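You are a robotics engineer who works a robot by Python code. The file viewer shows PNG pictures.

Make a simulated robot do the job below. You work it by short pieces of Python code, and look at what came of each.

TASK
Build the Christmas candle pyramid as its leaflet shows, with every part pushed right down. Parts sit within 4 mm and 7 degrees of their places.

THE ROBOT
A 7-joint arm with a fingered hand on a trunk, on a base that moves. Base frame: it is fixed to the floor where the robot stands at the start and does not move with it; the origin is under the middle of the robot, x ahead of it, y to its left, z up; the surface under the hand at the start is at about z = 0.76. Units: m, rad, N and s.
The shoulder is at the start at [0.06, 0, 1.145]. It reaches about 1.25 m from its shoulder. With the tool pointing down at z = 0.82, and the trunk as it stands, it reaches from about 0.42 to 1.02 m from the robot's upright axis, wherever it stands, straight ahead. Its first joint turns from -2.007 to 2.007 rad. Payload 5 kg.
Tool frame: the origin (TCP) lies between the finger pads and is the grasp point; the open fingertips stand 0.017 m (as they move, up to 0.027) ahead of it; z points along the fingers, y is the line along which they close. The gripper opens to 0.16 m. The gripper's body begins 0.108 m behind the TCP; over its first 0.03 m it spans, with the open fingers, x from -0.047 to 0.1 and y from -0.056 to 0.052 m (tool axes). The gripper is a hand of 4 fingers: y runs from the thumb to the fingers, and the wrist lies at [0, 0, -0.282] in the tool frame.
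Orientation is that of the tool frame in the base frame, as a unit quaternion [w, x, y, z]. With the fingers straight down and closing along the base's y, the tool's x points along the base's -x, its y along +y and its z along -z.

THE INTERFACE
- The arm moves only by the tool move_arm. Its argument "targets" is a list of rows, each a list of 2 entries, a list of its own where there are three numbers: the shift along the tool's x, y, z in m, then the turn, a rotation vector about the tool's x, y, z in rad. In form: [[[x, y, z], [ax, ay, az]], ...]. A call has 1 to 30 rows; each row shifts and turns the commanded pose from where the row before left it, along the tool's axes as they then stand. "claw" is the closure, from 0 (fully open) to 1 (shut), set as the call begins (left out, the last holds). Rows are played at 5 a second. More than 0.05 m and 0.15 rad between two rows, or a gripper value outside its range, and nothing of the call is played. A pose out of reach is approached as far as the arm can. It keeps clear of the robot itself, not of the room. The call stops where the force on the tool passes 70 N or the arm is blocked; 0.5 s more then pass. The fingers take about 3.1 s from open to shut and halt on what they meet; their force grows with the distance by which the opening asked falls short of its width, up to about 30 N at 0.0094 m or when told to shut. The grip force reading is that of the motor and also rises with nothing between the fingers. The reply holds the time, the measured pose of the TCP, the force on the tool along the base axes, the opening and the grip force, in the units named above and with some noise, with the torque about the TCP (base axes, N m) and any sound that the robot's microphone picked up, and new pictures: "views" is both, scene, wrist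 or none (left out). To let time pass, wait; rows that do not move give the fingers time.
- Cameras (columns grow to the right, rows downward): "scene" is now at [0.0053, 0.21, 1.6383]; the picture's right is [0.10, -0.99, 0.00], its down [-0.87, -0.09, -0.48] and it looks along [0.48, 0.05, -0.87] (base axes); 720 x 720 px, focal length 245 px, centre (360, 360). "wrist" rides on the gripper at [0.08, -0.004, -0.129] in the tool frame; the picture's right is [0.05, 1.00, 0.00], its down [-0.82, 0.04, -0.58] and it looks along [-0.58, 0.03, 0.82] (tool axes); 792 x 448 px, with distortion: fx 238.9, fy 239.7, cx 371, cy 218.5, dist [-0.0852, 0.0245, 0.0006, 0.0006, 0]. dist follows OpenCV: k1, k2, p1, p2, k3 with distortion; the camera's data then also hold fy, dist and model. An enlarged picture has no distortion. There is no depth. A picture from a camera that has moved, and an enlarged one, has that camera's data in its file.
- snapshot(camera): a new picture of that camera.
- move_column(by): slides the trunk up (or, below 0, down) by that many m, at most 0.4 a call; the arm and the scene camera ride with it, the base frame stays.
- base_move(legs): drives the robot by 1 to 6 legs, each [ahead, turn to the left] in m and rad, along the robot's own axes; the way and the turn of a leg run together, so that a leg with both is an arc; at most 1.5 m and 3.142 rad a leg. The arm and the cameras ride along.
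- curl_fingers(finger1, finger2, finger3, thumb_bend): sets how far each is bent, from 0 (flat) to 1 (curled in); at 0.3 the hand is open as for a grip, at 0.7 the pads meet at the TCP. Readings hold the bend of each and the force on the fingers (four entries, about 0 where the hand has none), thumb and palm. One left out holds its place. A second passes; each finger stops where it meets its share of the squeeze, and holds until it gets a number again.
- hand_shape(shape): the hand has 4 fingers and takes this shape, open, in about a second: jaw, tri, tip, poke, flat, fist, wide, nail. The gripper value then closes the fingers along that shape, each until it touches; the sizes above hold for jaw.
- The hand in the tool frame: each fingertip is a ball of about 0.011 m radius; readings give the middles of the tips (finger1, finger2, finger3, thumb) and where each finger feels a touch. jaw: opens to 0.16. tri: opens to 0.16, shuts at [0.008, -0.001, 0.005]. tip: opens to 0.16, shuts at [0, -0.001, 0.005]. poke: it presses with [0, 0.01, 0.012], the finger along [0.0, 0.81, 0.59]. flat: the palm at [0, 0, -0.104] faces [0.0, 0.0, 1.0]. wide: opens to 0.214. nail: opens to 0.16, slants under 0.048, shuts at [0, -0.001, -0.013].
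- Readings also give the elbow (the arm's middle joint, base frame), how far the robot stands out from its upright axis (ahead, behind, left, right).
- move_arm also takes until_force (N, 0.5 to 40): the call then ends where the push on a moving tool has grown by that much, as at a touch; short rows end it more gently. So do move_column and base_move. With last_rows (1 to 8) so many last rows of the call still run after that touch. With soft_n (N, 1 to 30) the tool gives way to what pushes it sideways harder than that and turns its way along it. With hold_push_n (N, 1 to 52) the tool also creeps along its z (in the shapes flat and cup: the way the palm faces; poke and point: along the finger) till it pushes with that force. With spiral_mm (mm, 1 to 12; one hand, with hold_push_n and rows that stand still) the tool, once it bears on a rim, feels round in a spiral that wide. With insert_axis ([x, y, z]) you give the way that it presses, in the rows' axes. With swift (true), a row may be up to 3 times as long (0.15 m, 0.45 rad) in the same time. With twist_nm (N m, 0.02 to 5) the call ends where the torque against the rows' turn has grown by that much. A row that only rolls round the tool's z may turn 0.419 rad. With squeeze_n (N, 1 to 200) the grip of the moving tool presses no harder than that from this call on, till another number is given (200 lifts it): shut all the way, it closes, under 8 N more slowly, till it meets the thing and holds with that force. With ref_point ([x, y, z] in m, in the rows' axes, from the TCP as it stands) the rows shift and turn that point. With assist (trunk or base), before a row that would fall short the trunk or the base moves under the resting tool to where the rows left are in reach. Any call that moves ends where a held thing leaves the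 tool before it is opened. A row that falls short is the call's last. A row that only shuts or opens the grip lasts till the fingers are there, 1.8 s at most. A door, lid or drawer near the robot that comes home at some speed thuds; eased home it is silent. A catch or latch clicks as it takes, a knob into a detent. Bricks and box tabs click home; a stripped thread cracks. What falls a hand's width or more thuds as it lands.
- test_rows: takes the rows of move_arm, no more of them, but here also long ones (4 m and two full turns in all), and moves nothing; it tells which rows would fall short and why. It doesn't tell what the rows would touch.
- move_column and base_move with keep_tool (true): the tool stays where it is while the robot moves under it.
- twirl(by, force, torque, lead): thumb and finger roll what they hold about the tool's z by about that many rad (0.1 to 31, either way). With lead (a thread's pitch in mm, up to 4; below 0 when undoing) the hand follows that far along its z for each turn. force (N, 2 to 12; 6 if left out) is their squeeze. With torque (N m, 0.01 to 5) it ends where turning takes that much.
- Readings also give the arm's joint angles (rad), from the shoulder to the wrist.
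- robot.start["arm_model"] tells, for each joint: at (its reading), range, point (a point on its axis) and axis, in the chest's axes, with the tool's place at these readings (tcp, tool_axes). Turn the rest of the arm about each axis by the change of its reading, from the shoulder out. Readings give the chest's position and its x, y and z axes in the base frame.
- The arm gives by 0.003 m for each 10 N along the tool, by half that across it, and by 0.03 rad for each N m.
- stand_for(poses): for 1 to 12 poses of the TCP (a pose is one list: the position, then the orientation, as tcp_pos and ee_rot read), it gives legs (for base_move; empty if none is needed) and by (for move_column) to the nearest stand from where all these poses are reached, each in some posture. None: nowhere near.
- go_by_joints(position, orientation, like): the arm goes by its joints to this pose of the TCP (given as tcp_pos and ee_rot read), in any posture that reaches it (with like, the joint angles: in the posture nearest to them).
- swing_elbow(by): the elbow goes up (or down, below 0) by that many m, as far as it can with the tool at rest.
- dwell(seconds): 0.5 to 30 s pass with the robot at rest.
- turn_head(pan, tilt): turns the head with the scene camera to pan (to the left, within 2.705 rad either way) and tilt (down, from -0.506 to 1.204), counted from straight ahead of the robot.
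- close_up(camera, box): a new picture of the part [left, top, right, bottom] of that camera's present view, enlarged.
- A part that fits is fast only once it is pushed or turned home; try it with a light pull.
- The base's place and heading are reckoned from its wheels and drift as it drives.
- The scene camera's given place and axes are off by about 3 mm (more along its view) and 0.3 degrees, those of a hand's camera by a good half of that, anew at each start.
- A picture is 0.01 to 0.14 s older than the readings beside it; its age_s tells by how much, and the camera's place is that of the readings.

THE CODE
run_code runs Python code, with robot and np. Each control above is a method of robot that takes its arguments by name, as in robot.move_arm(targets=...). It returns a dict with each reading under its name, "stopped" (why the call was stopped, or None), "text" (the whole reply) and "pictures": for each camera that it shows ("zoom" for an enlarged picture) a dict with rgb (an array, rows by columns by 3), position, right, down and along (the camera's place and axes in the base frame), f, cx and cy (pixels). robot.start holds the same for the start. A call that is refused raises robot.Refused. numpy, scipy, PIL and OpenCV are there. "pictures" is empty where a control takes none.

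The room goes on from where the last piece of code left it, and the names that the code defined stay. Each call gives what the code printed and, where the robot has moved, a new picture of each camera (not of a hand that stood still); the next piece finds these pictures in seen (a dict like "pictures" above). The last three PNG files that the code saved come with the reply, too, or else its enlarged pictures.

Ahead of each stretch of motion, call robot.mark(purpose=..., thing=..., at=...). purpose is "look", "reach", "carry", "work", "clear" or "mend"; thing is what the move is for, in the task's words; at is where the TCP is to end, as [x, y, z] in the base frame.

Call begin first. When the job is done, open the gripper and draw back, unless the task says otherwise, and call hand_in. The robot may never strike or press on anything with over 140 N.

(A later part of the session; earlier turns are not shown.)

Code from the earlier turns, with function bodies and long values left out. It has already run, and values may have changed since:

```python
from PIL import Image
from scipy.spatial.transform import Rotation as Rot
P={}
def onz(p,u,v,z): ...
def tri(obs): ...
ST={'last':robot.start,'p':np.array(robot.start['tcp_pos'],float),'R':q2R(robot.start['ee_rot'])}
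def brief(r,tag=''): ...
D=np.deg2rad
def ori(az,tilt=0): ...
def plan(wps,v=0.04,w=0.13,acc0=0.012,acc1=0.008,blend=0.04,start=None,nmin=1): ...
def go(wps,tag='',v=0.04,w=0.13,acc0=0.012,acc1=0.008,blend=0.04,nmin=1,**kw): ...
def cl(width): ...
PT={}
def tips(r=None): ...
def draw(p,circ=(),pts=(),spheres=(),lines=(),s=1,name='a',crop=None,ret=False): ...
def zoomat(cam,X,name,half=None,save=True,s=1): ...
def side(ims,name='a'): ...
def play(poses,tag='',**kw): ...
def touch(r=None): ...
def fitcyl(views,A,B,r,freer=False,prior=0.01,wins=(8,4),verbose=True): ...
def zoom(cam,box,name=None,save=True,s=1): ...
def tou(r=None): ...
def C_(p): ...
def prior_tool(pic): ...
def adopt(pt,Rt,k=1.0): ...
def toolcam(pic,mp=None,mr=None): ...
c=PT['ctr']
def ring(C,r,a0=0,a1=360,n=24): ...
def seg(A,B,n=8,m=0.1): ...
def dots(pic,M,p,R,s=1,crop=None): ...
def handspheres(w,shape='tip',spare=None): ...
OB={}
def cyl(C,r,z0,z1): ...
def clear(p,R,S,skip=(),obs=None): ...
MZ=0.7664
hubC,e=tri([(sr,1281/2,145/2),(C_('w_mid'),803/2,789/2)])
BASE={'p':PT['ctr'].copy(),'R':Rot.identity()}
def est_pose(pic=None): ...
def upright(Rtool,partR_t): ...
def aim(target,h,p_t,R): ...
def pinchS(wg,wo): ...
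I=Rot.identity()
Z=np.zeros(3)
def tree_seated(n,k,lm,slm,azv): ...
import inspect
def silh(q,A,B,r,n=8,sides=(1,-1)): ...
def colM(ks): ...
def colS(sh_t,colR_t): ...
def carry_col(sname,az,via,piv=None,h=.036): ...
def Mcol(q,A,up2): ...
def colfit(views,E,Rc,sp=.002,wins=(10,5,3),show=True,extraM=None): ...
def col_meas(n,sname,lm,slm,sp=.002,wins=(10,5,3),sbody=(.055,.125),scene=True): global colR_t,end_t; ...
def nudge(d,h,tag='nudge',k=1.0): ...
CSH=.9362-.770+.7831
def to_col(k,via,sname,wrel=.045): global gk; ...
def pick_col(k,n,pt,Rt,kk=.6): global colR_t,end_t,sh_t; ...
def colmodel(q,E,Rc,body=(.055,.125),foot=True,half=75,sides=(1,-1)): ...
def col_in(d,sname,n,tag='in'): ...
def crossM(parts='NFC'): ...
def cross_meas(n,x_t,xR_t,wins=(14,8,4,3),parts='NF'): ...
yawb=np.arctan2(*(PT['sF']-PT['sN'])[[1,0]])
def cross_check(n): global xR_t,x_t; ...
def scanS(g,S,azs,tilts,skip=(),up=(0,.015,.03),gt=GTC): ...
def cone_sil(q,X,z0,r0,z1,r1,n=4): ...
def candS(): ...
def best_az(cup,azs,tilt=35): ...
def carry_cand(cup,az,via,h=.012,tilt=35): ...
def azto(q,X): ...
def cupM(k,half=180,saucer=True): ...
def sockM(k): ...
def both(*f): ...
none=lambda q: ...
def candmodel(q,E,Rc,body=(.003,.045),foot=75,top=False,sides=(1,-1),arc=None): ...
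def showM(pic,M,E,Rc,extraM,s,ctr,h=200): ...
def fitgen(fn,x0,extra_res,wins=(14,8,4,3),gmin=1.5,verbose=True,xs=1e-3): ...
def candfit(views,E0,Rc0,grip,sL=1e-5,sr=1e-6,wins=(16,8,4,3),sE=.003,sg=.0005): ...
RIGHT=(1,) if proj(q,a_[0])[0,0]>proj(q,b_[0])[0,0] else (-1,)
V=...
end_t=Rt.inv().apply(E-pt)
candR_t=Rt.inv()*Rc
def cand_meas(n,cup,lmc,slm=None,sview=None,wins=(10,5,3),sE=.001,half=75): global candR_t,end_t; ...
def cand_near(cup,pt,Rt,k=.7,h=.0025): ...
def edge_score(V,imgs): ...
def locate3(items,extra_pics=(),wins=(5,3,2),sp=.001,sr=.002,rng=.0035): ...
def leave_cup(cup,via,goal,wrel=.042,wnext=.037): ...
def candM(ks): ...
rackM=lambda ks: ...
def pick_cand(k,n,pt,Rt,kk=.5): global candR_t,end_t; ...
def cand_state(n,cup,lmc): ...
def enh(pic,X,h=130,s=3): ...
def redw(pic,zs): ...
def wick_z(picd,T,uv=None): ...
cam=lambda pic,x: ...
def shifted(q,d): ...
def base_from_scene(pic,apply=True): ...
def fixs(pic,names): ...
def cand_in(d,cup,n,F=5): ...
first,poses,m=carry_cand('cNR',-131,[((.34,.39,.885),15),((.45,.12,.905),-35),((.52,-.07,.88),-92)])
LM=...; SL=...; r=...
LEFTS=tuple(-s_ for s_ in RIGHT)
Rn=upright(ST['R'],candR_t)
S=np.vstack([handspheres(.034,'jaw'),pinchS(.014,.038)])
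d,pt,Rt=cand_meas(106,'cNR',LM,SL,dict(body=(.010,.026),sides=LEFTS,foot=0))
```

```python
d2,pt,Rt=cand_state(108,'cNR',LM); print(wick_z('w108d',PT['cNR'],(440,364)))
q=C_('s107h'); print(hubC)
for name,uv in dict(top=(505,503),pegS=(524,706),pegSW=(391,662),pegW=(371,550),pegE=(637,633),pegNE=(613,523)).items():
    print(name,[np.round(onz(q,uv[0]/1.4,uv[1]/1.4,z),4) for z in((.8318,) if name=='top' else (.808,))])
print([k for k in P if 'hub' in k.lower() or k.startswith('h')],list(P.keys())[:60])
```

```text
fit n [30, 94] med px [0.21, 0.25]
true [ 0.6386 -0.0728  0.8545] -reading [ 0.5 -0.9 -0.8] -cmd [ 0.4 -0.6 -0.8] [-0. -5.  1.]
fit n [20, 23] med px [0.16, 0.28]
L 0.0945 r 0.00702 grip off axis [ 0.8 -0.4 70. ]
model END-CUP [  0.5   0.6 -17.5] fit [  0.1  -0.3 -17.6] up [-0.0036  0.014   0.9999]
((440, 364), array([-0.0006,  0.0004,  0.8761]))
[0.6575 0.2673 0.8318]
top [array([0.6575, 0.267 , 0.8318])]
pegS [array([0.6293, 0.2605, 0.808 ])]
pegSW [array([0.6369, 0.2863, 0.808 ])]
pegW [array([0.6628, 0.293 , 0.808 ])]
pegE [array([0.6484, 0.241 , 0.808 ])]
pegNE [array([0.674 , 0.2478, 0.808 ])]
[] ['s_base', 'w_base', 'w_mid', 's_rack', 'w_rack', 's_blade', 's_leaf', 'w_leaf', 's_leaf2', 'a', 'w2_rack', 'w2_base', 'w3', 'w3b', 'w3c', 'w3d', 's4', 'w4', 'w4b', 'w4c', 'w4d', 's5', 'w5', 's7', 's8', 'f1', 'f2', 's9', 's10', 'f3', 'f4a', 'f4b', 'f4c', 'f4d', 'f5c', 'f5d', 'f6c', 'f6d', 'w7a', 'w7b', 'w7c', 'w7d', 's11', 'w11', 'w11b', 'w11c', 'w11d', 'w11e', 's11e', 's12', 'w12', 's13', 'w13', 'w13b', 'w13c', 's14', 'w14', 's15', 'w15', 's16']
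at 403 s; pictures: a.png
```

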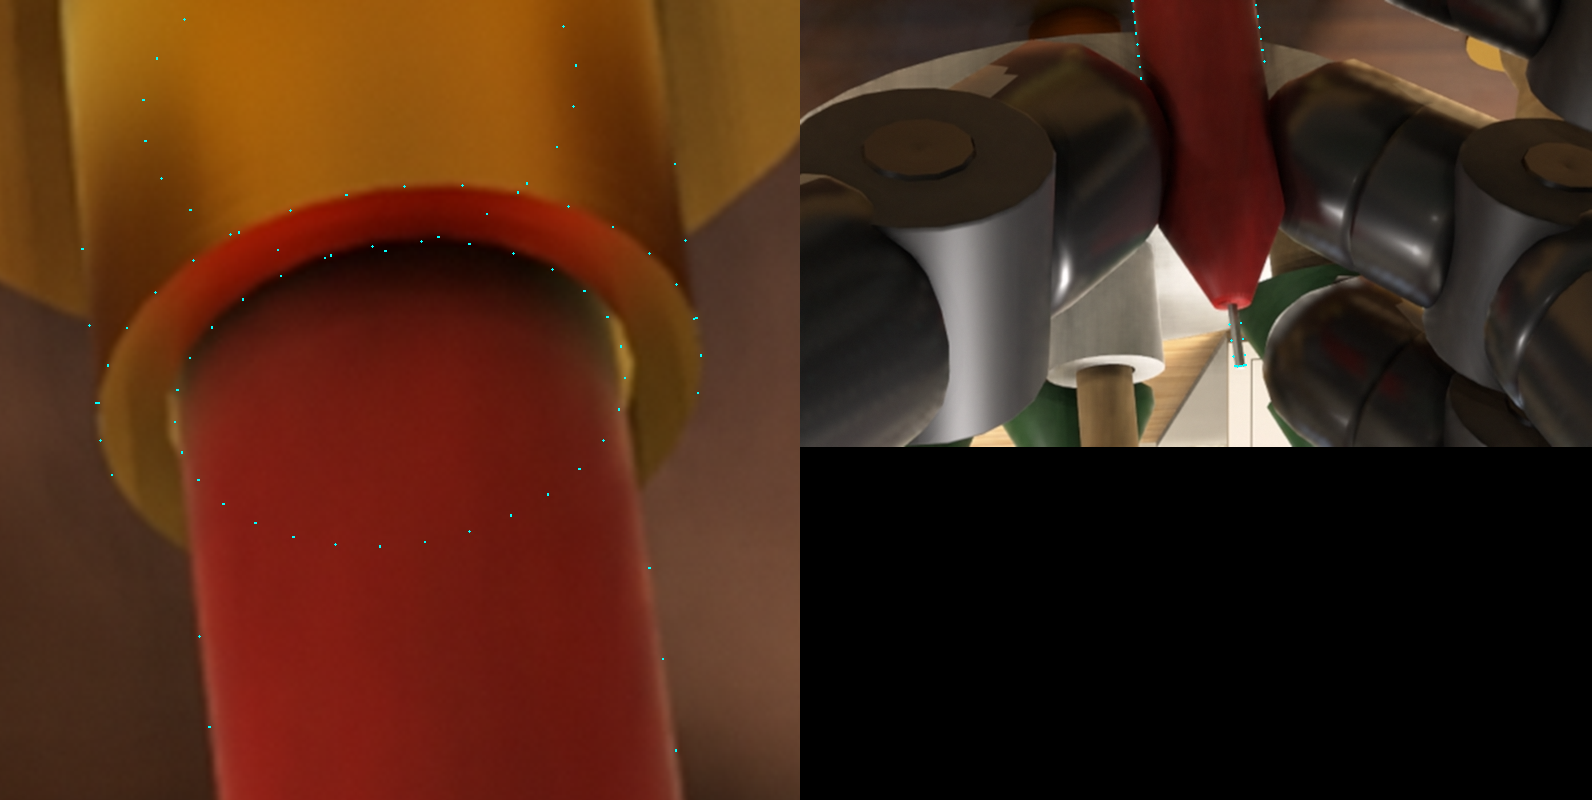

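```python
HC=np.array([.6565,.267,0]); pegaz=np.arange(6)*60+15
OB['hub']=[cyl(HC,.036,MZ,.790),cyl(HC,.009,MZ,.8318)]+[cyl(HC+.027*np.array([np.cos(D(a)),np.sin(D(a)),0]),r_,MZ,z_) for a in pegaz for r_,z_ in((.0053,.802),(.002,.808))]
Rh=ori(15,4); GH=np.array([0,.002,.005]); gh=HC+[0,0,.817]-Rh.apply(GH)
print([(round(a*1000),b) for a,b in [clear(gh+[0,0,h],Rh,handspheres(w,'jaw'),obs={'pegs':OB['hub'][2:]}) for h,w in((0,.036),(0,.018),(.01,.036))]])
rel,poses,m=leave_cup('cNR',[((.52,-.08,.965),ori(-95,28)),((.50,.10,.98),ori(-35,14)),((.62,.25,.94),ori(8,6))],[(gh+[0,0,.075],Rh),(gh+[0,0,.042],Rh)])
assert m>.005 and len(poses)<=30
robot.mark(purpose='clear',thing='candle',at=poses[3][0].tolist())
play(rel,'release',claw=cl(.043))
robot.mark(purpose='reach',thing='hub',at=gh.tolist())
play(poses,'to hub',claw=cl(.037),squeeze_n=25)
zoomat('wrist',HC+[0,0,.80],'w109',half=75,s=1.4); zoomat('scene',HC+[0,0,.80],'s109',s=1)
```

```text
[(3, 'pegs'), (1, 'pegs'), (8, 'pegs')]
[(4, 'pcandcNR'), (4, 'pcandcNR'), (7, 'pcandcNR'), (10, 'pcandcNR'), (11, 'pcandcNR'), (15, 'pcandcNR'), (24, 'pcandcNR'), (44, 'pcandcNR'), (52, 'pcandcNR'), (59, 'pcandcNR'), (68, 'pcandcNR'), (73, 'pcross'), (60, 'pcross'), (51, 'pcross'), (43, 'pcross'), (41, 'pcross'), (46, 'pcross'), (61, 'pcross'), (83, 'pcross'), (86, 'pcross'), (82, 'pcross'), (80, 'pcross'), (90, 'pcross'), (85, 'pcross'), (80, 'pcross'), (86, 'pcross'), (75, 'hub'), (55, 'hub'), (37, 'hub'), (26, 'hub'), (21, 'hub')] 27
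release t 405.5 tcp [ 0.6312 -0.071   0.8591] err_mm [ 0.3  0.1 -1.9] rot_mrad [-2. -5.  2.] F [0.3, 0.3, -0.3] Tq [0.04, 0.02, 0.02] w 0.0447 gf 0.1 ff [0.0, 0.0, 0.1, 0.0, 0.0, 0.1] stop None
to hub t 411.4 tcp [0.6528 0.2689 0.8624] err_mm [-3.5 -0.1 -1.6] rot_mrad [1. 3. 3.] F [0.2, -1.0, -0.9] Tq [0.02, -0.03, 0.0] w 0.0383 gf 0.1 ff [0.0, 0.1, 0.1, 0.1, 0.0, 0.0] stop None
at 411 s; pictures: scene, wrist, w109.png, s109.png
```

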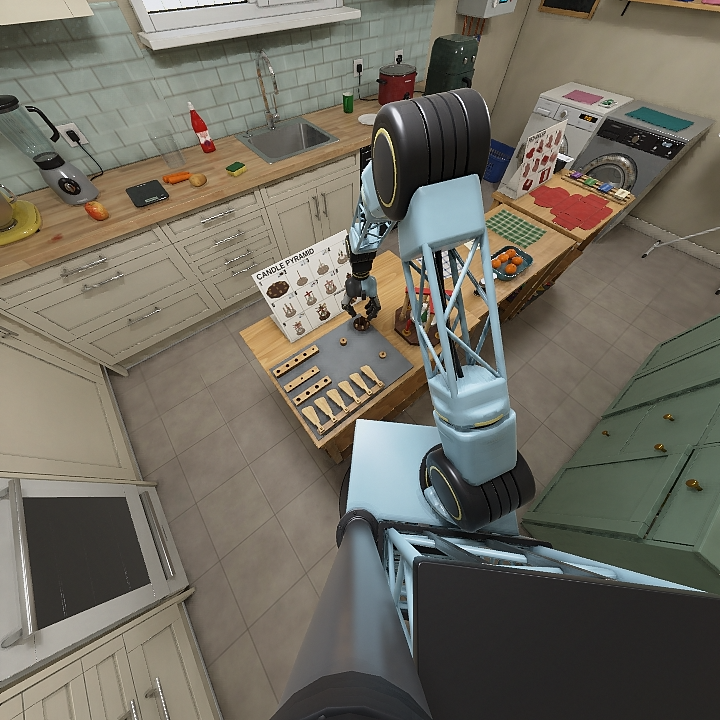

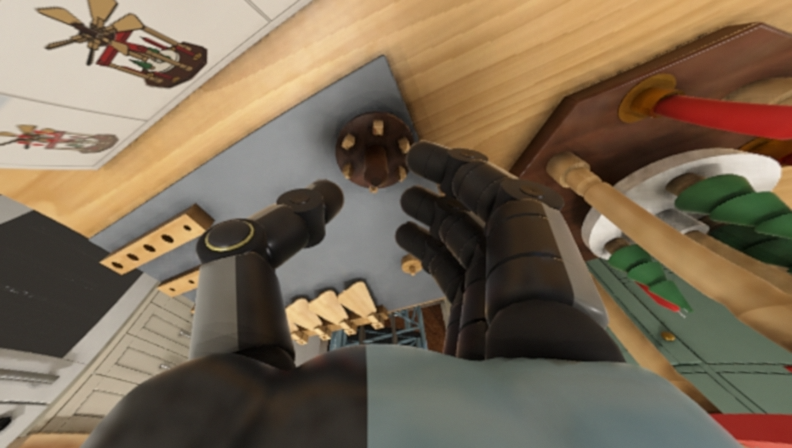

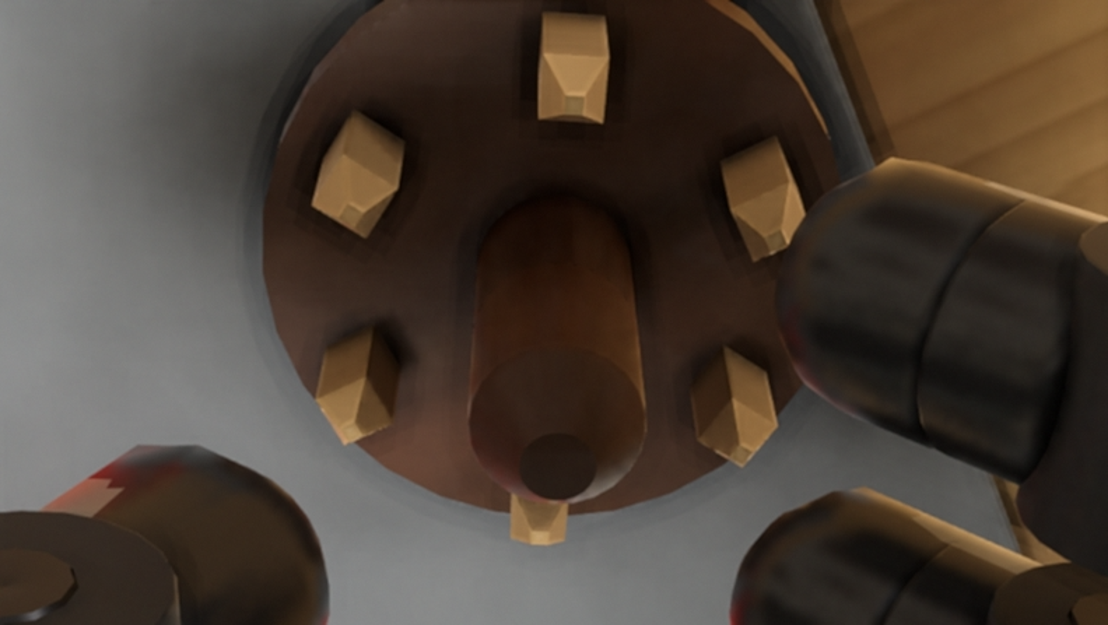

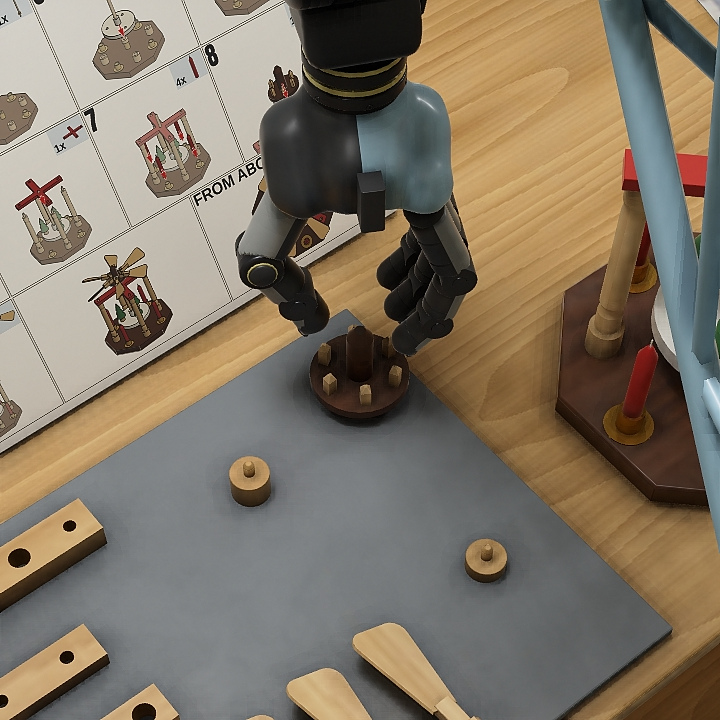

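```python
zoom('wrist',[300,105,450,190],'w109b',save=False); zoom('wrist',[500,40,792,205],'w109c',save=False)
pt,Rt=locate3([('w109c',both(cupM('cFL',60),sockM('sL')))],['w109','w109b'],rng=.002)
qs=shifted(C_('s107h'),(0,0)); qw=P['w109']
for nm,a,b in(('peg75',(348,213),(371,550)),('peg315',(777,241),(613,523)),('knob',(559,466),(505,503))):
    print(nm,tri([(qw,a[0]/1.4,a[1]/1.4),(qs,b[0]/1.4,b[1]/1.4)]))
def pegedges(q,C,yaw,hw,z0,z1,z2,tw,up=None,faces=True):
    """edges of one pointed square peg in the hub frame; q: camera position in the hub frame"""
    u=np.array([np.cos(yaw),np.sin(yaw),0]);v=np.array([-u[1],u[0],0]); cs=[(1,1),(-1,1),(-1,-1),(1,-1)]
    P0=[C+hw*(a*u+b*v)+[0,0,z0] for a,b in cs];P1=[C+hw*(a*u+b*v)+[0,0,z1] for a,b in cs];P2=[C+tw*(a*u+b*v)+[0,0,z2] for a,b in cs]
    nrm=[v,-u,-v,u]; vis=[n@(q-P1[i])>0 for i,n in enumerate(nrm)]
    pn=[np.cross(P1[(i+1)%4]-P1[i],P2[i]-P1[i]) for i in range(4)]; pv=[n@(q-P1[i])>0 for i,n in enumerate(pn)]; M=[]
    for i in range(4):
        j=(i+1)%4
        if vis[i]: M+=[seg(P0[i],P0[j],2,.25)]
        if pv[i] and not vis[i]: M+=[seg(P1[i],P1[j],2,.25)]
        if vis[i]!=vis[i-1]: M+=[seg(P0[i],P1[i],3,.2)]
        if pv[i]!=pv[i-1]: M+=[seg(P1[i],P2[i],2,.25)]
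        if not pv[i]: M+=[seg(P2[i],P2[j],1,.5)]
    return M
HP=dict(R=.036,rp=.027,hw=.0036,z1=.012,z2=.018,tw=.001,kr=.009,k1=.037,k2=.044,kt=.0038,th=.008)
def hubM(q,X,Rh_,pegs=range(6),hp=None,rim=(100,),knob=True,ref=None,under=False):
    hp=hp or HP; X0,R0_,hp0=ref or (X,Rh_,hp); cam=R0_.inv().apply(q['position']-X0); a=np.rad2deg(np.arctan2(cam[1],cam[0])); ql=dict(position=cam); M=[]
    for k in pegs: y=D(60*k); M+=pegedges(cam,hp['rp']*np.array([np.cos(y),np.sin(y),0]),y,hp['hw'],0,hp['z1'],hp['z2'],hp['tw'])
    if rim: M+=[ring([0,0,0],hp['R'],*((a-rim[0],a+rim[0]) if len(rim)==1 else (a+rim[0],a+rim[1])),24)]
    if under: M+=[ring([0,0,-hp['th']],hp['R'],a-60,a+60,12)]
    if knob: M+=silh(ql,[0,0,.012],[0,0,hp['k1']-.002],hp['kr'],4)+[ring([0,0,hp['k1']],hp['kr'],a-80,a+80,8),ring([0,0,hp['k2']],hp['kt'],n=10)]
    return [(X+Rh_.apply(m[0]),Rh_.apply(m[1])) for m in M]
```

```text
fit n [86] med px [0.25]
true [0.6553 0.27   0.8628] -reading [2.5 1.1 0.4] -cmd [-1.   0.9 -1.1] [1. 3. 3.]
peg75 (array([0.6635, 0.2932, 0.8072]), [np.float64(0.2), np.float64(0.2)])
peg315 (array([0.675 , 0.2478, 0.8069]), [np.float64(0.0), np.float64(0.0)])
knob (array([0.6558, 0.2668, 0.834 ]), [np.float64(0.0), np.float64(0.0)])
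at 411 s; pictures: 799_zoom.png, 800_zoom.png
```

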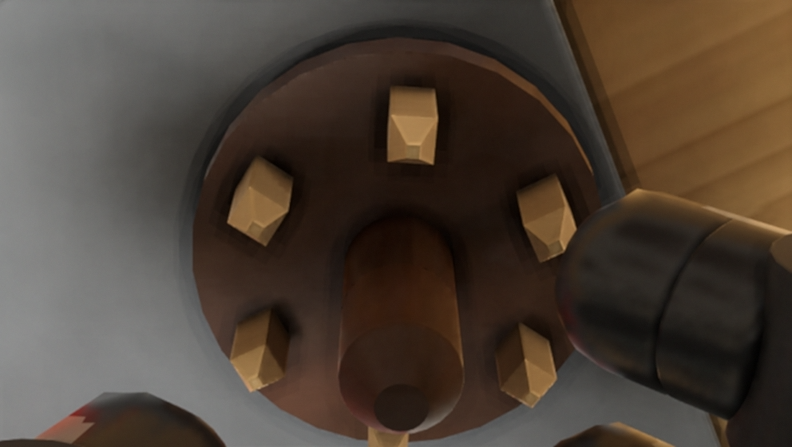

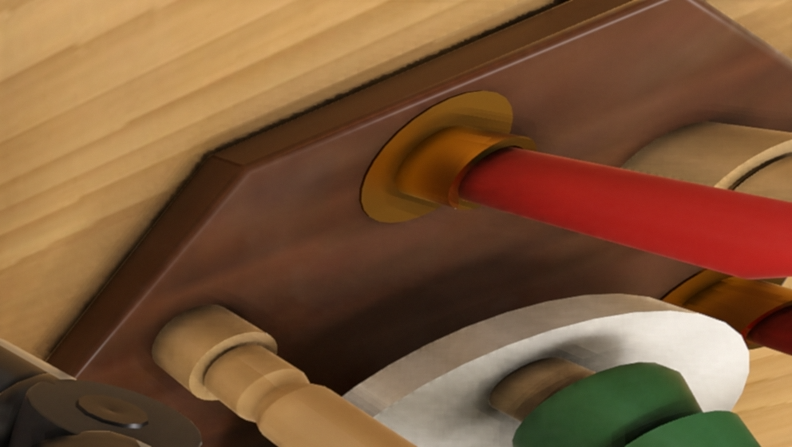

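```python
keys=['R','rp','hw','z1','z2','kr','k1','k2','kt','th']
HP.update(z1=.013,z2=.019,k1=.040,k2=.046)
X0=np.array([.6559,.2669,.788]); Rh0=Rot.from_euler('z',D(14.5)); hp0=dict(HP)
def un(x): return X0+x[:3],Rot.from_euler('z',x[3]/.03)*Rh0,dict(hp0,**{k:hp0[k]+x[4+i] for i,k in enumerate(keys)})
def fn(x):
    X,R_,hp=un(x); ref=(X0,Rh0,hp0)
    return [(P['w109b'],hubM(P['w109b'],X,R_,(0,1,2,4,5),hp,rim=(-40,150),ref=ref)),(qs,hubM(qs,X,R_,(1,2,3,4,5),hp,rim=(100,),ref=ref,under=True))]
x=fitgen(fn,np.zeros(14),lambda x:x/.004,(24,14,8,4,3),gmin=1.0); HX,HR,HP=un(x); print(HX,np.rad2deg(HR.as_rotvec()[2]),{k:round(v*1000,2) for k,v in HP.items()})
V=fn(x); side([dots('w109b',V[0][1],Z,I,s=1.7,crop=(HX+[0,0,.01],380)),dots('s107h',V[1][1],Z,I,s=2.5,crop=(HX+[0,0,.01],380))])
```

```text
Traceback (most recent call last):
  File "code194", line 9, in <module>
    x=fitgen(fn,np.zeros(14),lambda x:x/.004,(24,14,8,4,3),gmin=1.0); HX,HR,HP=un(x); print(HX,np.rad2deg(HR.as_rotvec()[2]),{k:round(v*1000,2) for k,v in HP.items()})
  File "code166", line 19, in fitgen
    s=least_squares(f,x,x_scale=xs,diff_step=None);x=s.x
  File "code166", line 18, in f
    e=np.concatenate(ed(x)); return np.r_[np.sign(e)*np.sqrt(np.log1p(e*e)),extra_res(x)]
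                     ~~^^^
  File "code166", line 16, in ed
    def ed(x): return [((np.atleast_2d(proj(q,st(M,0)))[k]-tg)*nr).sum(1)/0.5 for (q,M),(k,nr,tg) in zip(fn(x),E)]
                         ~~~~~~~~~~~~~~~~~~~~~~~~~~~~~~^^^
IndexError: index 126 is out of bounds for axis 0 with size 126
at 411 s; pictures: none, as the robot has not moved
```

```python
def pegedges(q,k,hp,hp0):
    yaw=D(60*k); u=np.array([np.cos(yaw),np.sin(yaw),0]);v=np.array([-u[1],u[0],0]); cs=[(1,1),(-1,1),(-1,-1),(1,-1)]
    def pts(h): return [[h['rp']*u+w*(a*u+b*v)+[0,0,z] for a,b in cs] for w,z in((h['hw'],0),(h['hw'],h['z1']),(h['tw'],h['z2']))]
    _,Q1,Q2=pts(hp0); P0,P1,P2=pts(hp)
    nrm=[v,-u,-v,u]; vis=[n@(q-Q1[i])>0 for i,n in enumerate(nrm)]
    pv=[np.cross(Q1[(i+1)%4]-Q1[i],Q2[i]-Q1[i])@(q-Q1[i])>0 for i in range(4)]; M=[]
    for i in range(4):
        j=(i+1)%4
        if vis[i]: M+=[seg(P0[i],P0[j],2,.25)]
        if pv[i] and not vis[i]: M+=[seg(P1[i],P1[j],2,.25)]
        if vis[i]!=vis[i-1]: M+=[seg(P0[i],P1[i],3,.2)]
        if pv[i]!=pv[i-1]: M+=[seg(P1[i],P2[i],2,.25)]
        if not pv[i]: M+=[seg(P2[i],P2[j],1,.5)]
    return M
exec(inspect.getsource(hubM).replace("y=D(60*k); M+=pegedges(cam,hp['rp']*np.array([np.cos(y),np.sin(y),0]),y,hp['hw'],0,hp['z1'],hp['z2'],hp['tw'])","M+=pegedges(cam,k,hp,hp0)"))
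x=fitgen(fn,np.zeros(14),lambda x:x/.004,(24,14,8,4,3),gmin=1.0); HX,HR,HP=un(x); print(HX,np.rad2deg(HR.as_rotvec()[2]),{k:round(v*1000,2) for k,v in HP.items()})
V=fn(x); side([dots('w109b',V[0][1],Z,I,s=1.7,crop=(HX+[0,0,.01],380)),dots('s107h',V[1][1],Z,I,s=2.5,crop=(HX+[0,0,.01],380))])
```

```text
fit n [126, 143] med px [0.28, 0.32]
[0.6557 0.2669 0.7874] 14.478702364776408 {'R': np.float64(35.88), 'rp': np.float64(27.06), 'hw': np.float64(3.53), 'z1': np.float64(14.03), 'z2': np.float64(19.18), 'tw': 1.0, 'kr': np.float64(9.22), 'k1': np.float64(38.38), 'k2': np.float64(46.98), 'kt': np.float64(3.97), 'th': np.float64(-0.02)}
at 411 s; pictures: a.png
```

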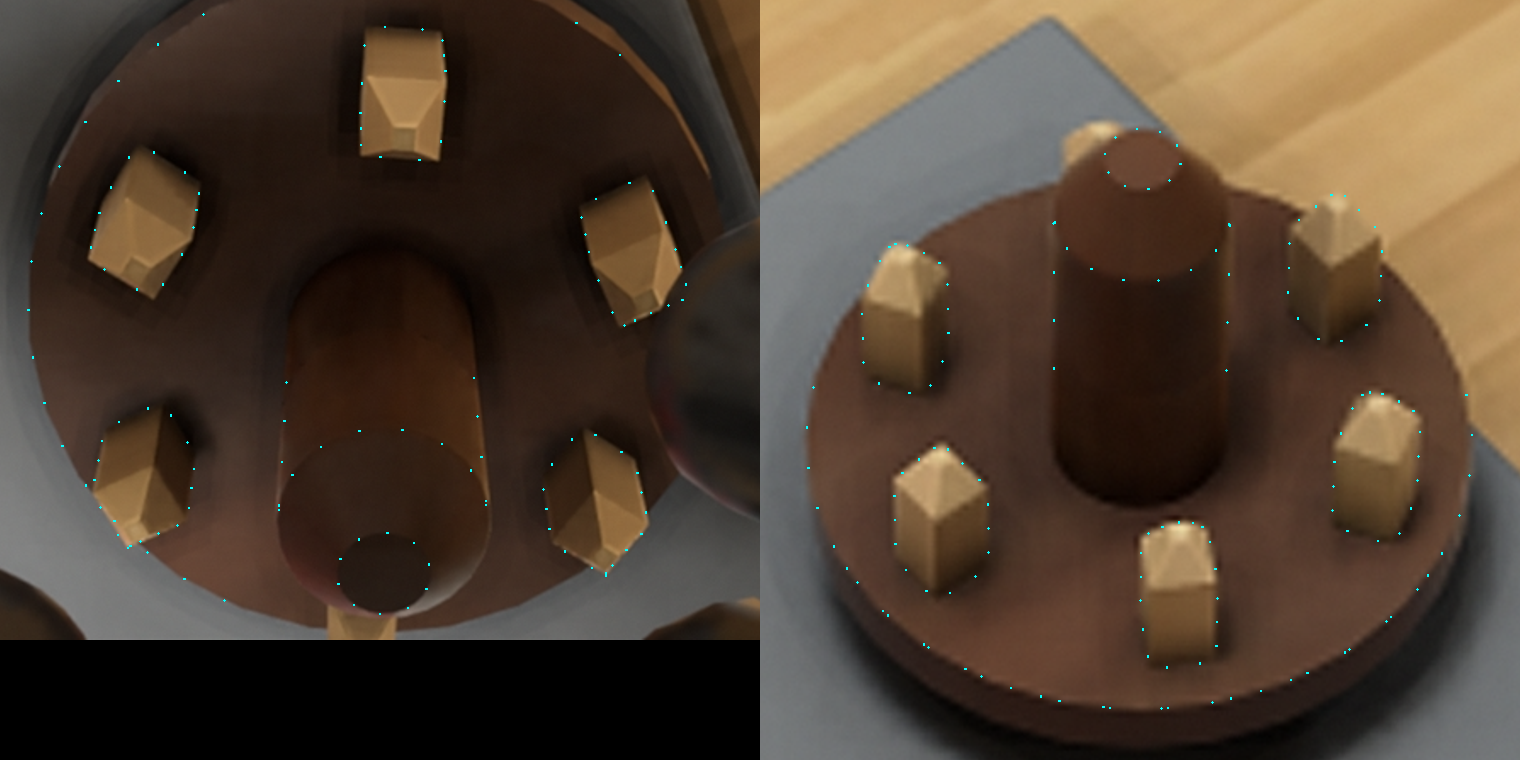

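```python
HP['th']=.006; HP={k:float(v) for k,v in HP.items()}
adopt(pt,Rt,.5); gh=np.r_[HX[:2],.819]-Rh.apply(GH)
go([(gh+[0,0,.02],Rh),(gh,Rh)],'down',v=.014,acc0=.006,acc1=.004,blend=.01)
brief(robot.curl_fingers(finger2=.75,thumb_bend=.75),'pinch'); print(touch(),tips())
def hub_meas(n,h_t,hR_t,wins=(20,10,5,3),pegs=(0,1),rim=(-30,95),sp=.003,sr=.05):
    zoom('wrist',[290,105,470,207],'w%s'%n,save=False); q=toolcam('w%s'%n); ref=(h_t,hR_t,HP)
    un=lambda x:(h_t+x[:3],Rot.from_rotvec(x[3:]/.04)*hR_t)
    t_=tou(); g=(t_[1]+t_[3])/2
    def ex(x): X,R_=un(x); return np.r_[x[:3]/sp,x[3:]/.04/sr,R_.inv().apply(g-X)[:2]/.001]
    fn=lambda x:[(q,hubM(q,*un(x),pegs,rim=rim,ref=ref,knob=False)+[(un(x)[0]+un(x)[1].apply(m[0]),un(x)[1].apply(m[1])) for m in [ring([0,0,HP['k2']],HP['kt'],n=10)]][:0])]
    x=fitgen(fn,np.zeros(6),ex,wins,gmin=1.0); a,b=un(x)
    print('hub in tool',np.round(a*1000,1),'turn',np.round(np.rad2deg((b*hR_t.inv()).as_rotvec()),1),'grip in hub',np.round(1000*b.inv().apply(g-a),1))
    dots(q,fn(x)[0][1],Z,I,s=1.5).save('a.png'); return a,b
pm,Rm=est_pose(); h_t=Rm.inv().apply(HX-pm); hR_t=Rm.inv()*HR
zoom('wrist',[290,105,470,207],'w110',save=False); q=toolcam('w110'); dots(q,hubM(q,h_t,hR_t,(0,1,5)),Z,I,s=1.5).save('a.png')
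```

```text
down t 412.9 tcp [0.6562 0.2683 0.8229] err_mm [ 0.7 -0.6 -1.1] rot_mrad [-1.  3.  1.] F [1.2, 0.3, 0.3] Tq [0.02, 0.02, 0.02] w 0.0383 gf 0.1 ff [0.0, 0.0, 0.1, 0.1, 0.0, 0.0] stop None
pinch t 414.1 tcp [0.6557 0.2712 0.823 ] err_mm [ 0.2  2.3 -1. ] rot_mrad [-1.  3.  1.] F [-1.1, 2.1, 2.3] Tq [0.02, 0.01, 0.01] w 0.0359 gf 14.1 ff [0.0, 12.4, 0.1, 0.0, 15.5, 0.0] stop None
 [-, [0.0002, 0.0175, 0.0042], -, [-0.0006, -0.0021, 0.0045]] (array([0.    , 0.0234, 0.0063]), array([ 0.    , -0.0115,  0.0037]))
at 414 s; pictures: scene, wrist, a.png
```

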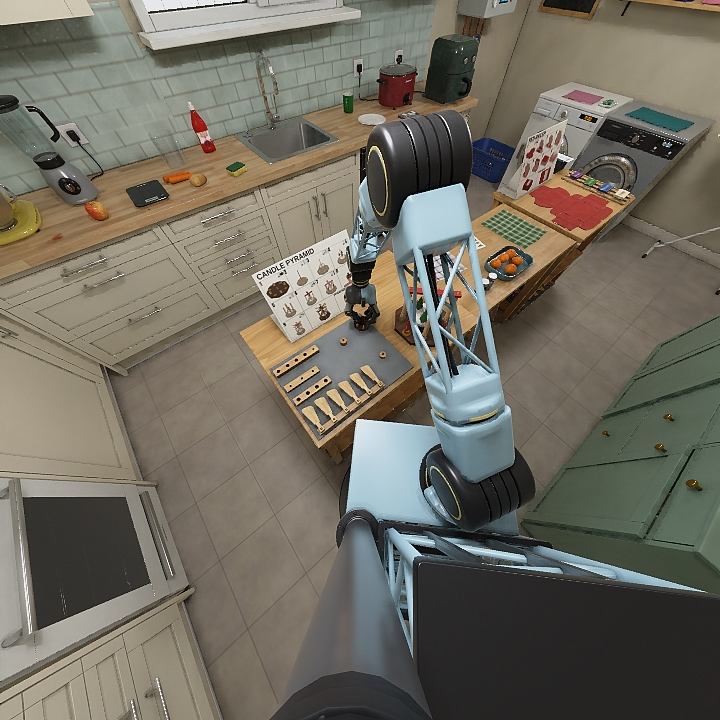

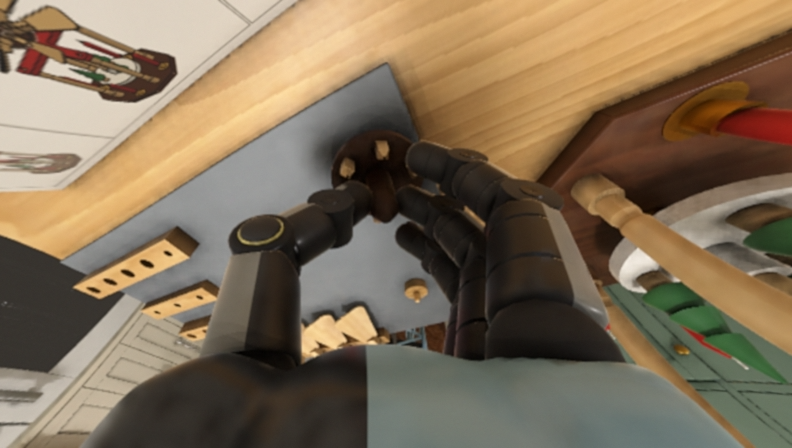

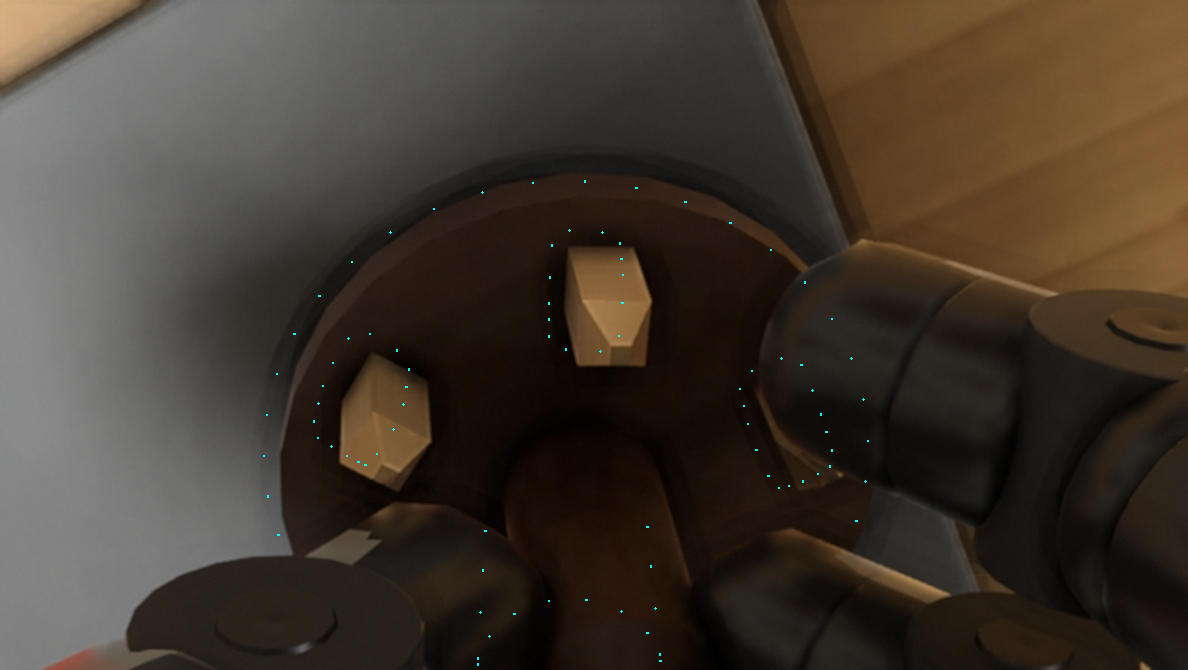

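```python
def hub_meas(n,h_t,hR_t,wins=(20,10,5,3),pegs=(0,1),sp=.003,sr=.08,scene=None,pose=None):
    zoom('wrist',[290,105,470,207],'w%s'%n,save=False); q=toolcam('w%s'%n); ref=(h_t,hR_t,HP)
    un=lambda x:(h_t+x[:3],Rot.from_rotvec(x[3:]/.04)*hR_t)
    t_=tou(); g=(t_[1]+t_[3])/2
    def ex(x): X,R_=un(x); return np.r_[x[:3]/sp,x[3:]/.04/sr,R_.inv().apply(g-X)[:2]/.0007]
    def fn(x):
        X,R_=un(x); cam=hR_t.inv().apply(q['position']-h_t); a=np.rad2deg(np.arctan2(cam[1],cam[0]))
        M=[ring([0,0,-HP['th']],HP['R'],a-30,a+45,10),ring([0,0,0],HP['R'],a+60,a+95,8)]+silh(dict(position=cam),[0,0,.008],[0,0,.018],HP['kr'],3)
        V=[(q,hubM(q,X,R_,pegs,rim=None,ref=ref,knob=False)+[(X+R_.apply(m[0]),R_.apply(m[1])) for m in M])]
        if scene is not None:
            pt,Rt=pose; qs=C_(scene[0]); V+=[(qs,hubM(qs,pt+Rt.apply(X),Rt*R_,ref=(pt+Rt.apply(h_t),Rt*hR_t,HP),**scene[1]))]
        return V
    x=fitgen(fn,np.zeros(6),ex,wins,gmin=1.0); a,b=un(x)
    print('hub in tool',np.round(a*1000,1),'turn',np.round(np.rad2deg((b*hR_t.inv()).as_rotvec()),1),'grip in hub',np.round(1000*b.inv().apply(g-a),1))
    V=fn(x); side([dots(q,V[0][1],Z,I,s=1.3)]+([dots(V[1][0],V[1][1],Z,I,s=3,crop=(pose[0]+pose[1].apply(a),300))] if scene else [])); return a,b
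h1,R1=hub_meas(110,h_t+[-.0015,.0018,0],Rot.from_rotvec([D(4),0,0])*hR_t)
pm,Rm=prior_tool('w110'); print(pm+Rm.apply(h1)-HX,np.rad2deg((Rm*R1*HR.inv()).as_rotvec()))
```

```text
fit n [54] med px [0.28]
hub in tool [ 0.9  5.3 35.4] turn [ 1.1  0.2 -1.8] grip in hub [ 1.2  0.5 31.2]
[ 0.0004 -0.0011  0.0014] [5.1245 1.2547 1.4669]
at 414 s; pictures: a.png
```

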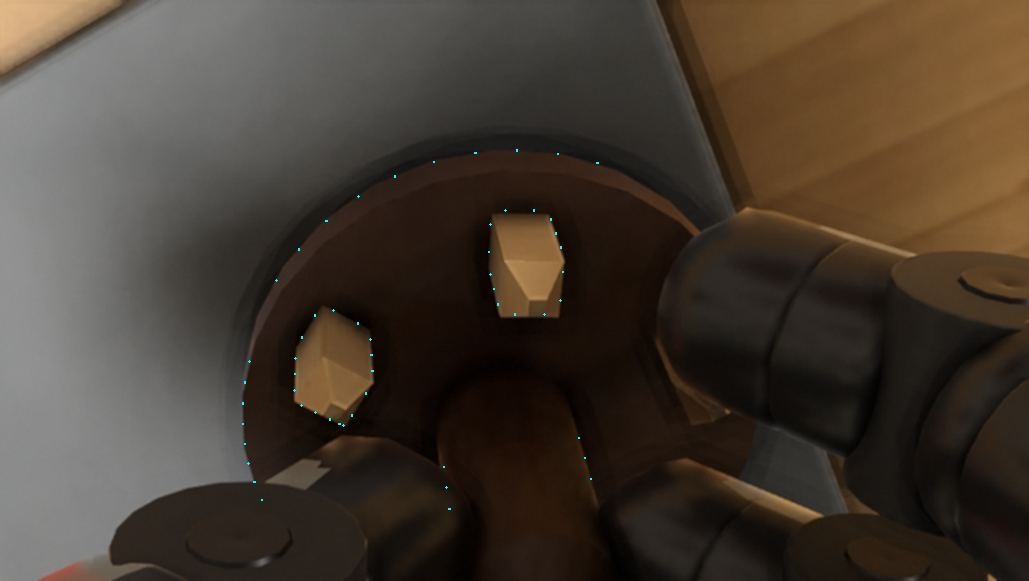

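```python
h_t,hR_t=h1,R1; OB['hubstand']=[cyl(HX,.014,MZ,.80)]; del OB['hub']
p0,R0_=ST['p'].copy(),ST['R']; Ru=HR*hR_t.inv(); s0=p0+R0_.apply(h_t); sh=np.array([-.0005,.0015,0])
fr=lambda k:Rot.from_rotvec((Ru*R0_.inv()).as_rotvec()*k)*R0_
first=[(s0+sh*k+[0,0,z]-Rq.apply(h_t),Rq) for z,k,Rq in((0,.4,fr(.35)),(.0005,.8,fr(.75)),(.002,1,Ru),(.006,1,Ru),(.011,1,Ru),(.016,1,Ru),(.021,1,Ru),(.026,1,Ru))]
Rn=Rot.from_euler('z',BASE['R'].as_rotvec()[2]+D(15))*hR_t.inv(); print(np.rad2deg(BASE['R'].as_rotvec()))
W=[(s0+[0,0,.07],Ru),(np.array([.67,.21,1.03]),Rn),(np.array([.695,.06,1.07]),Rn),(np.r_[c[:2],1.062],Rn),(np.r_[c[:2],1.043],Rn)]
poses=plan([(x-R.apply(h_t),R) for x,R in W],v=.042,w=.12,start=first[-1],acc0=.01,acc1=.006,blend=.04)
SH=np.array([[*(h_t+hR_t.apply([r_*np.cos(a),r_*np.sin(a),z])),s_] for r_,z,s_ in((.03,-.003,.006),(.015,-.003,.006),(0,-.012,.009)) for a in np.arange(0,6.28,.4)])
S=np.vstack([pinchS(.018,.038),SH]); cs=[clear(p,R,S,skip=('hubstand',)) for p,R in poses]; print([(round(a*1000),b) for a,b in cs],len(poses))
assert min(a for a,b in cs)>.008
robot.mark(purpose='carry',thing='hub',at=(poses[-1][0]-[0,0,.05]).tolist())
r=play(first,'lift',until_force=5)
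if not r['stopped'] and r['finger forces'][1]>8:
    r=play(poses,'carry'); print(touch())
    zoomat('scene',c+[0,0,0.19],'s111',half=50,save=False); zoomat('scene',HX,'s111h',half=20,save=False); zoom('wrist',[200,0,560,204],'w111c',save=False)
    side([draw('s111',ret=True,s=1.1),draw('s111h',ret=True,s=.6)],'b')
    h_t,hR_t=hub_meas(111,h_t,hR_t)
```

```text
[ 0.      0.     -0.3745]
[(33, 'mat'), (49, 'mat'), (74, 'mat'), (105, 'pcross'), (101, 'pcross'), (89, 'pcross'), (88, 'pcross'), (82, 'pcolsL'), (74, 'pcolsL'), (71, 'shaft'), (53, 'shaft'), (45, 'shaft'), (32, 'shaft'), (22, 'shaft'), (14, 'shaft'), (10, 'shaft')] 16
lift t 416.1 tcp [0.6545 0.2733 0.8485] err_mm [-0.  -0.2 -0.8] rot_mrad [-1. -2.  3.] F [-0.1, -0.7, -0.6] Tq [0.0, 0.02, 0.02] w 0.0351 gf 12.7 ff [0.1, 12.9, 0.0, 0.1, 12.9, 0.0] stop None
carry t 420.0 tcp [0.7003 0.0099 1.079 ] err_mm [-1.3 -1.6  1.2] rot_mrad [-1. -2.  0.] F [0.3, -0.7, -0.5] Tq [0.03, 0.0, 0.0] w 0.0351 gf 12.8 ff [0.1, 12.9, 0.0, 0.0, 12.9, 0.0] stop None
 [-, [0.0001, 0.0182, 0.0048], -, [-0.0001, -0.0008, 0.004]]
fit n [54] med px [0.27]
hub in tool [ 1.2  6.3 35.7] turn [ 0.1  0.1 -0.4] grip in hub [ 1.1  0.5 31.4]
at 420 s; pictures: scene, wrist, b.png, a.png
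```

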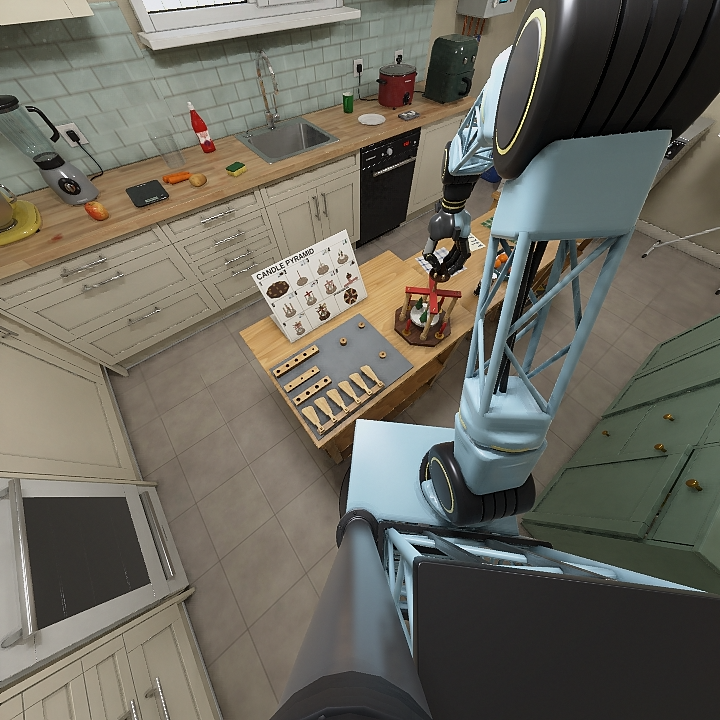

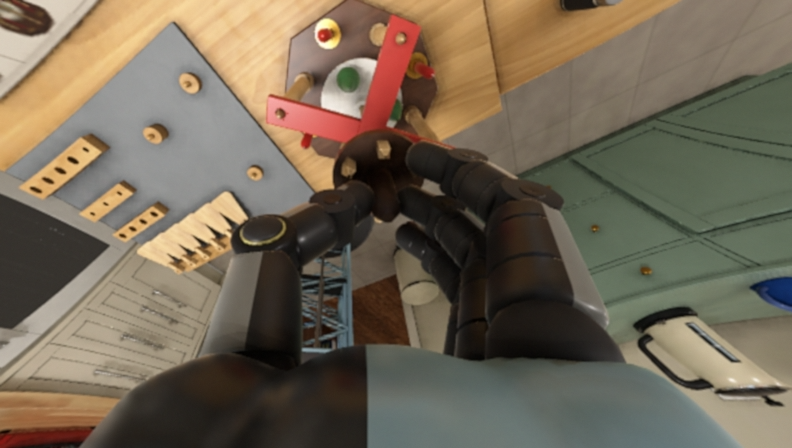

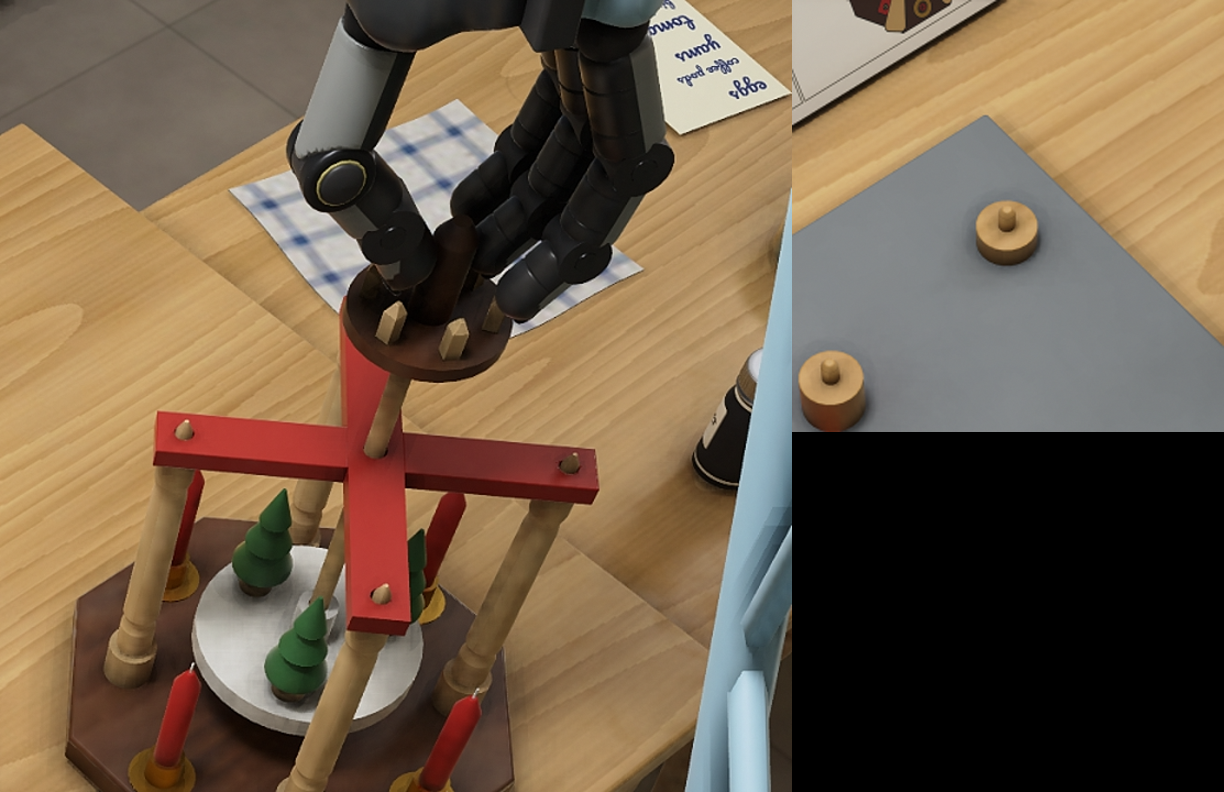

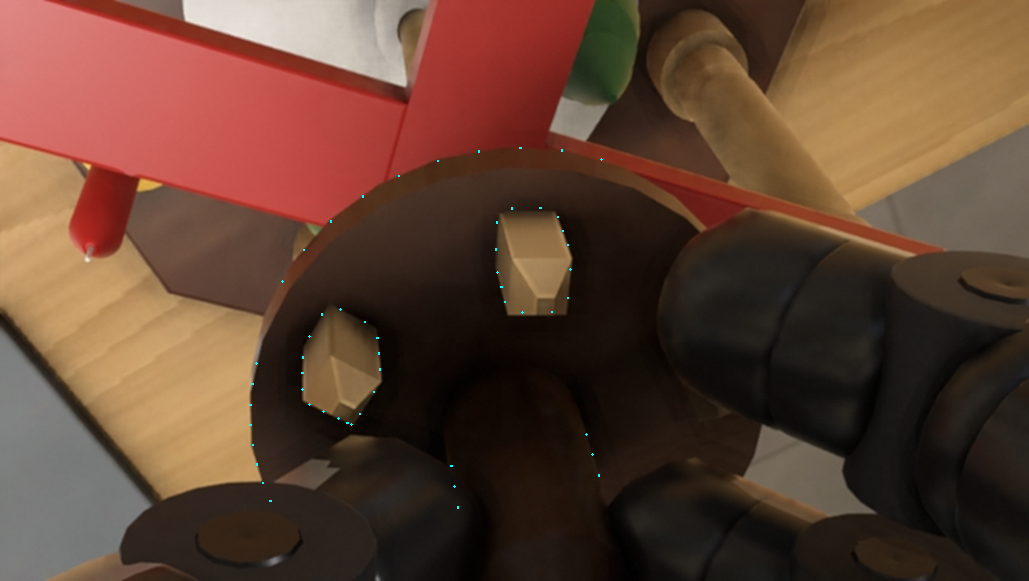

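```python
def crossE(X,R_,parts='NFLR',r0=.02):
    h=.013;L=.103;M=[]
    for k,(u,v) in dict(F=([1,0,0],[0,1,0]),N=([-1,0,0],[0,1,0]),L=([0,1,0],[1,0,0]),R=([0,-1,0],[1,0,0])).items():
        u=np.array(u,float);v=np.array(v,float)
        if k in parts: M+=[seg(u*r0+v*h,u*L+v*h,8),seg(u*r0-v*h,u*L-v*h,8),seg(u*L-v*h,u*L+v*h,4)]
    return [(X+R_.apply(m[0]),R_.apply(m[1])) for m in M]
zoomat('scene',c+[0,0,0.13],'s112',save=False)
print(fixs('s112',both(cupM('cNR',70),cupM('cNL',70),sockM('sN'),sockM('sR'),sockM('sL'))))
qs=P['s112']; X0=np.r_[c[:2],CSH+.01]; yb=BASE['R'].as_rotvec()[2]+yawb
x=fitgen(lambda x:[(qs,crossE(X0+np.r_[x[:2],0],Rot.from_euler('z',yb+x[2]/.1),'NLR'))],np.zeros(3),lambda x:x/.003,(10,5,3)); XC=X0+np.r_[x[:2],0]; XR=Rot.from_euler('z',yb+x[2]/.1)
print('cross off mm',np.round(1000*x[:2],2),'yaw',np.rad2deg(yb+x[2]/.1))
A,B,rr=fitcyl([('s112',.05,.95)],np.r_[XC[:2],.965],np.r_[XC[:2],.995],.005,prior=.0007); print('shaft',np.round(1000*(A-XC),1),np.round(1000*(B-XC),1))
pt,Rt=locate3([('w111c',lambda q:crossE(XC,XR,'FL',.03)+[ring(np.r_[PT['cFL'][:2],.7821],.018,n=16)])],['w111'])
h_t,hR_t=hub_meas(111,h_t,hR_t,wins=(10,5,3),scene=('s112',dict(pegs=(2,3),rim=(-75,60),knob=False,under=True)),pose=(pt,Rt))
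print('hub-cross',np.round(1000*(pt+Rt.apply(h_t)-XC),1),np.round(np.rad2deg((Rt*hR_t).as_rotvec()),1))
```

```text
[-0.7  0. ]
fit n [60] med px [0.24]
cross off mm [0.12 0.27] yaw -0.8607987333157512
cyl n [57] med res 0.22 dia 10.0
shaft [0.1 0.4 5.7] [ 0.1  0.3 35.7]
fit n [52] med px [0.23]
true [0.7009 0.0116 1.0781] -reading [ 0.6  1.7 -0.9] -cmd [-0.6  0.1  0.3] [-0. -1.  0.]
fit n [54, 68] med px [0.26, 0.25]
hub in tool [ 1.1  6.3 36.2] turn [ 0.5  0.2 -0. ] grip in hub [ 1.4  0.8 31.9]
hub-cross [-0.4 -1.1 83.3] [ 0.6 -0.3 15. ]
at 420 s; pictures: a.png
```

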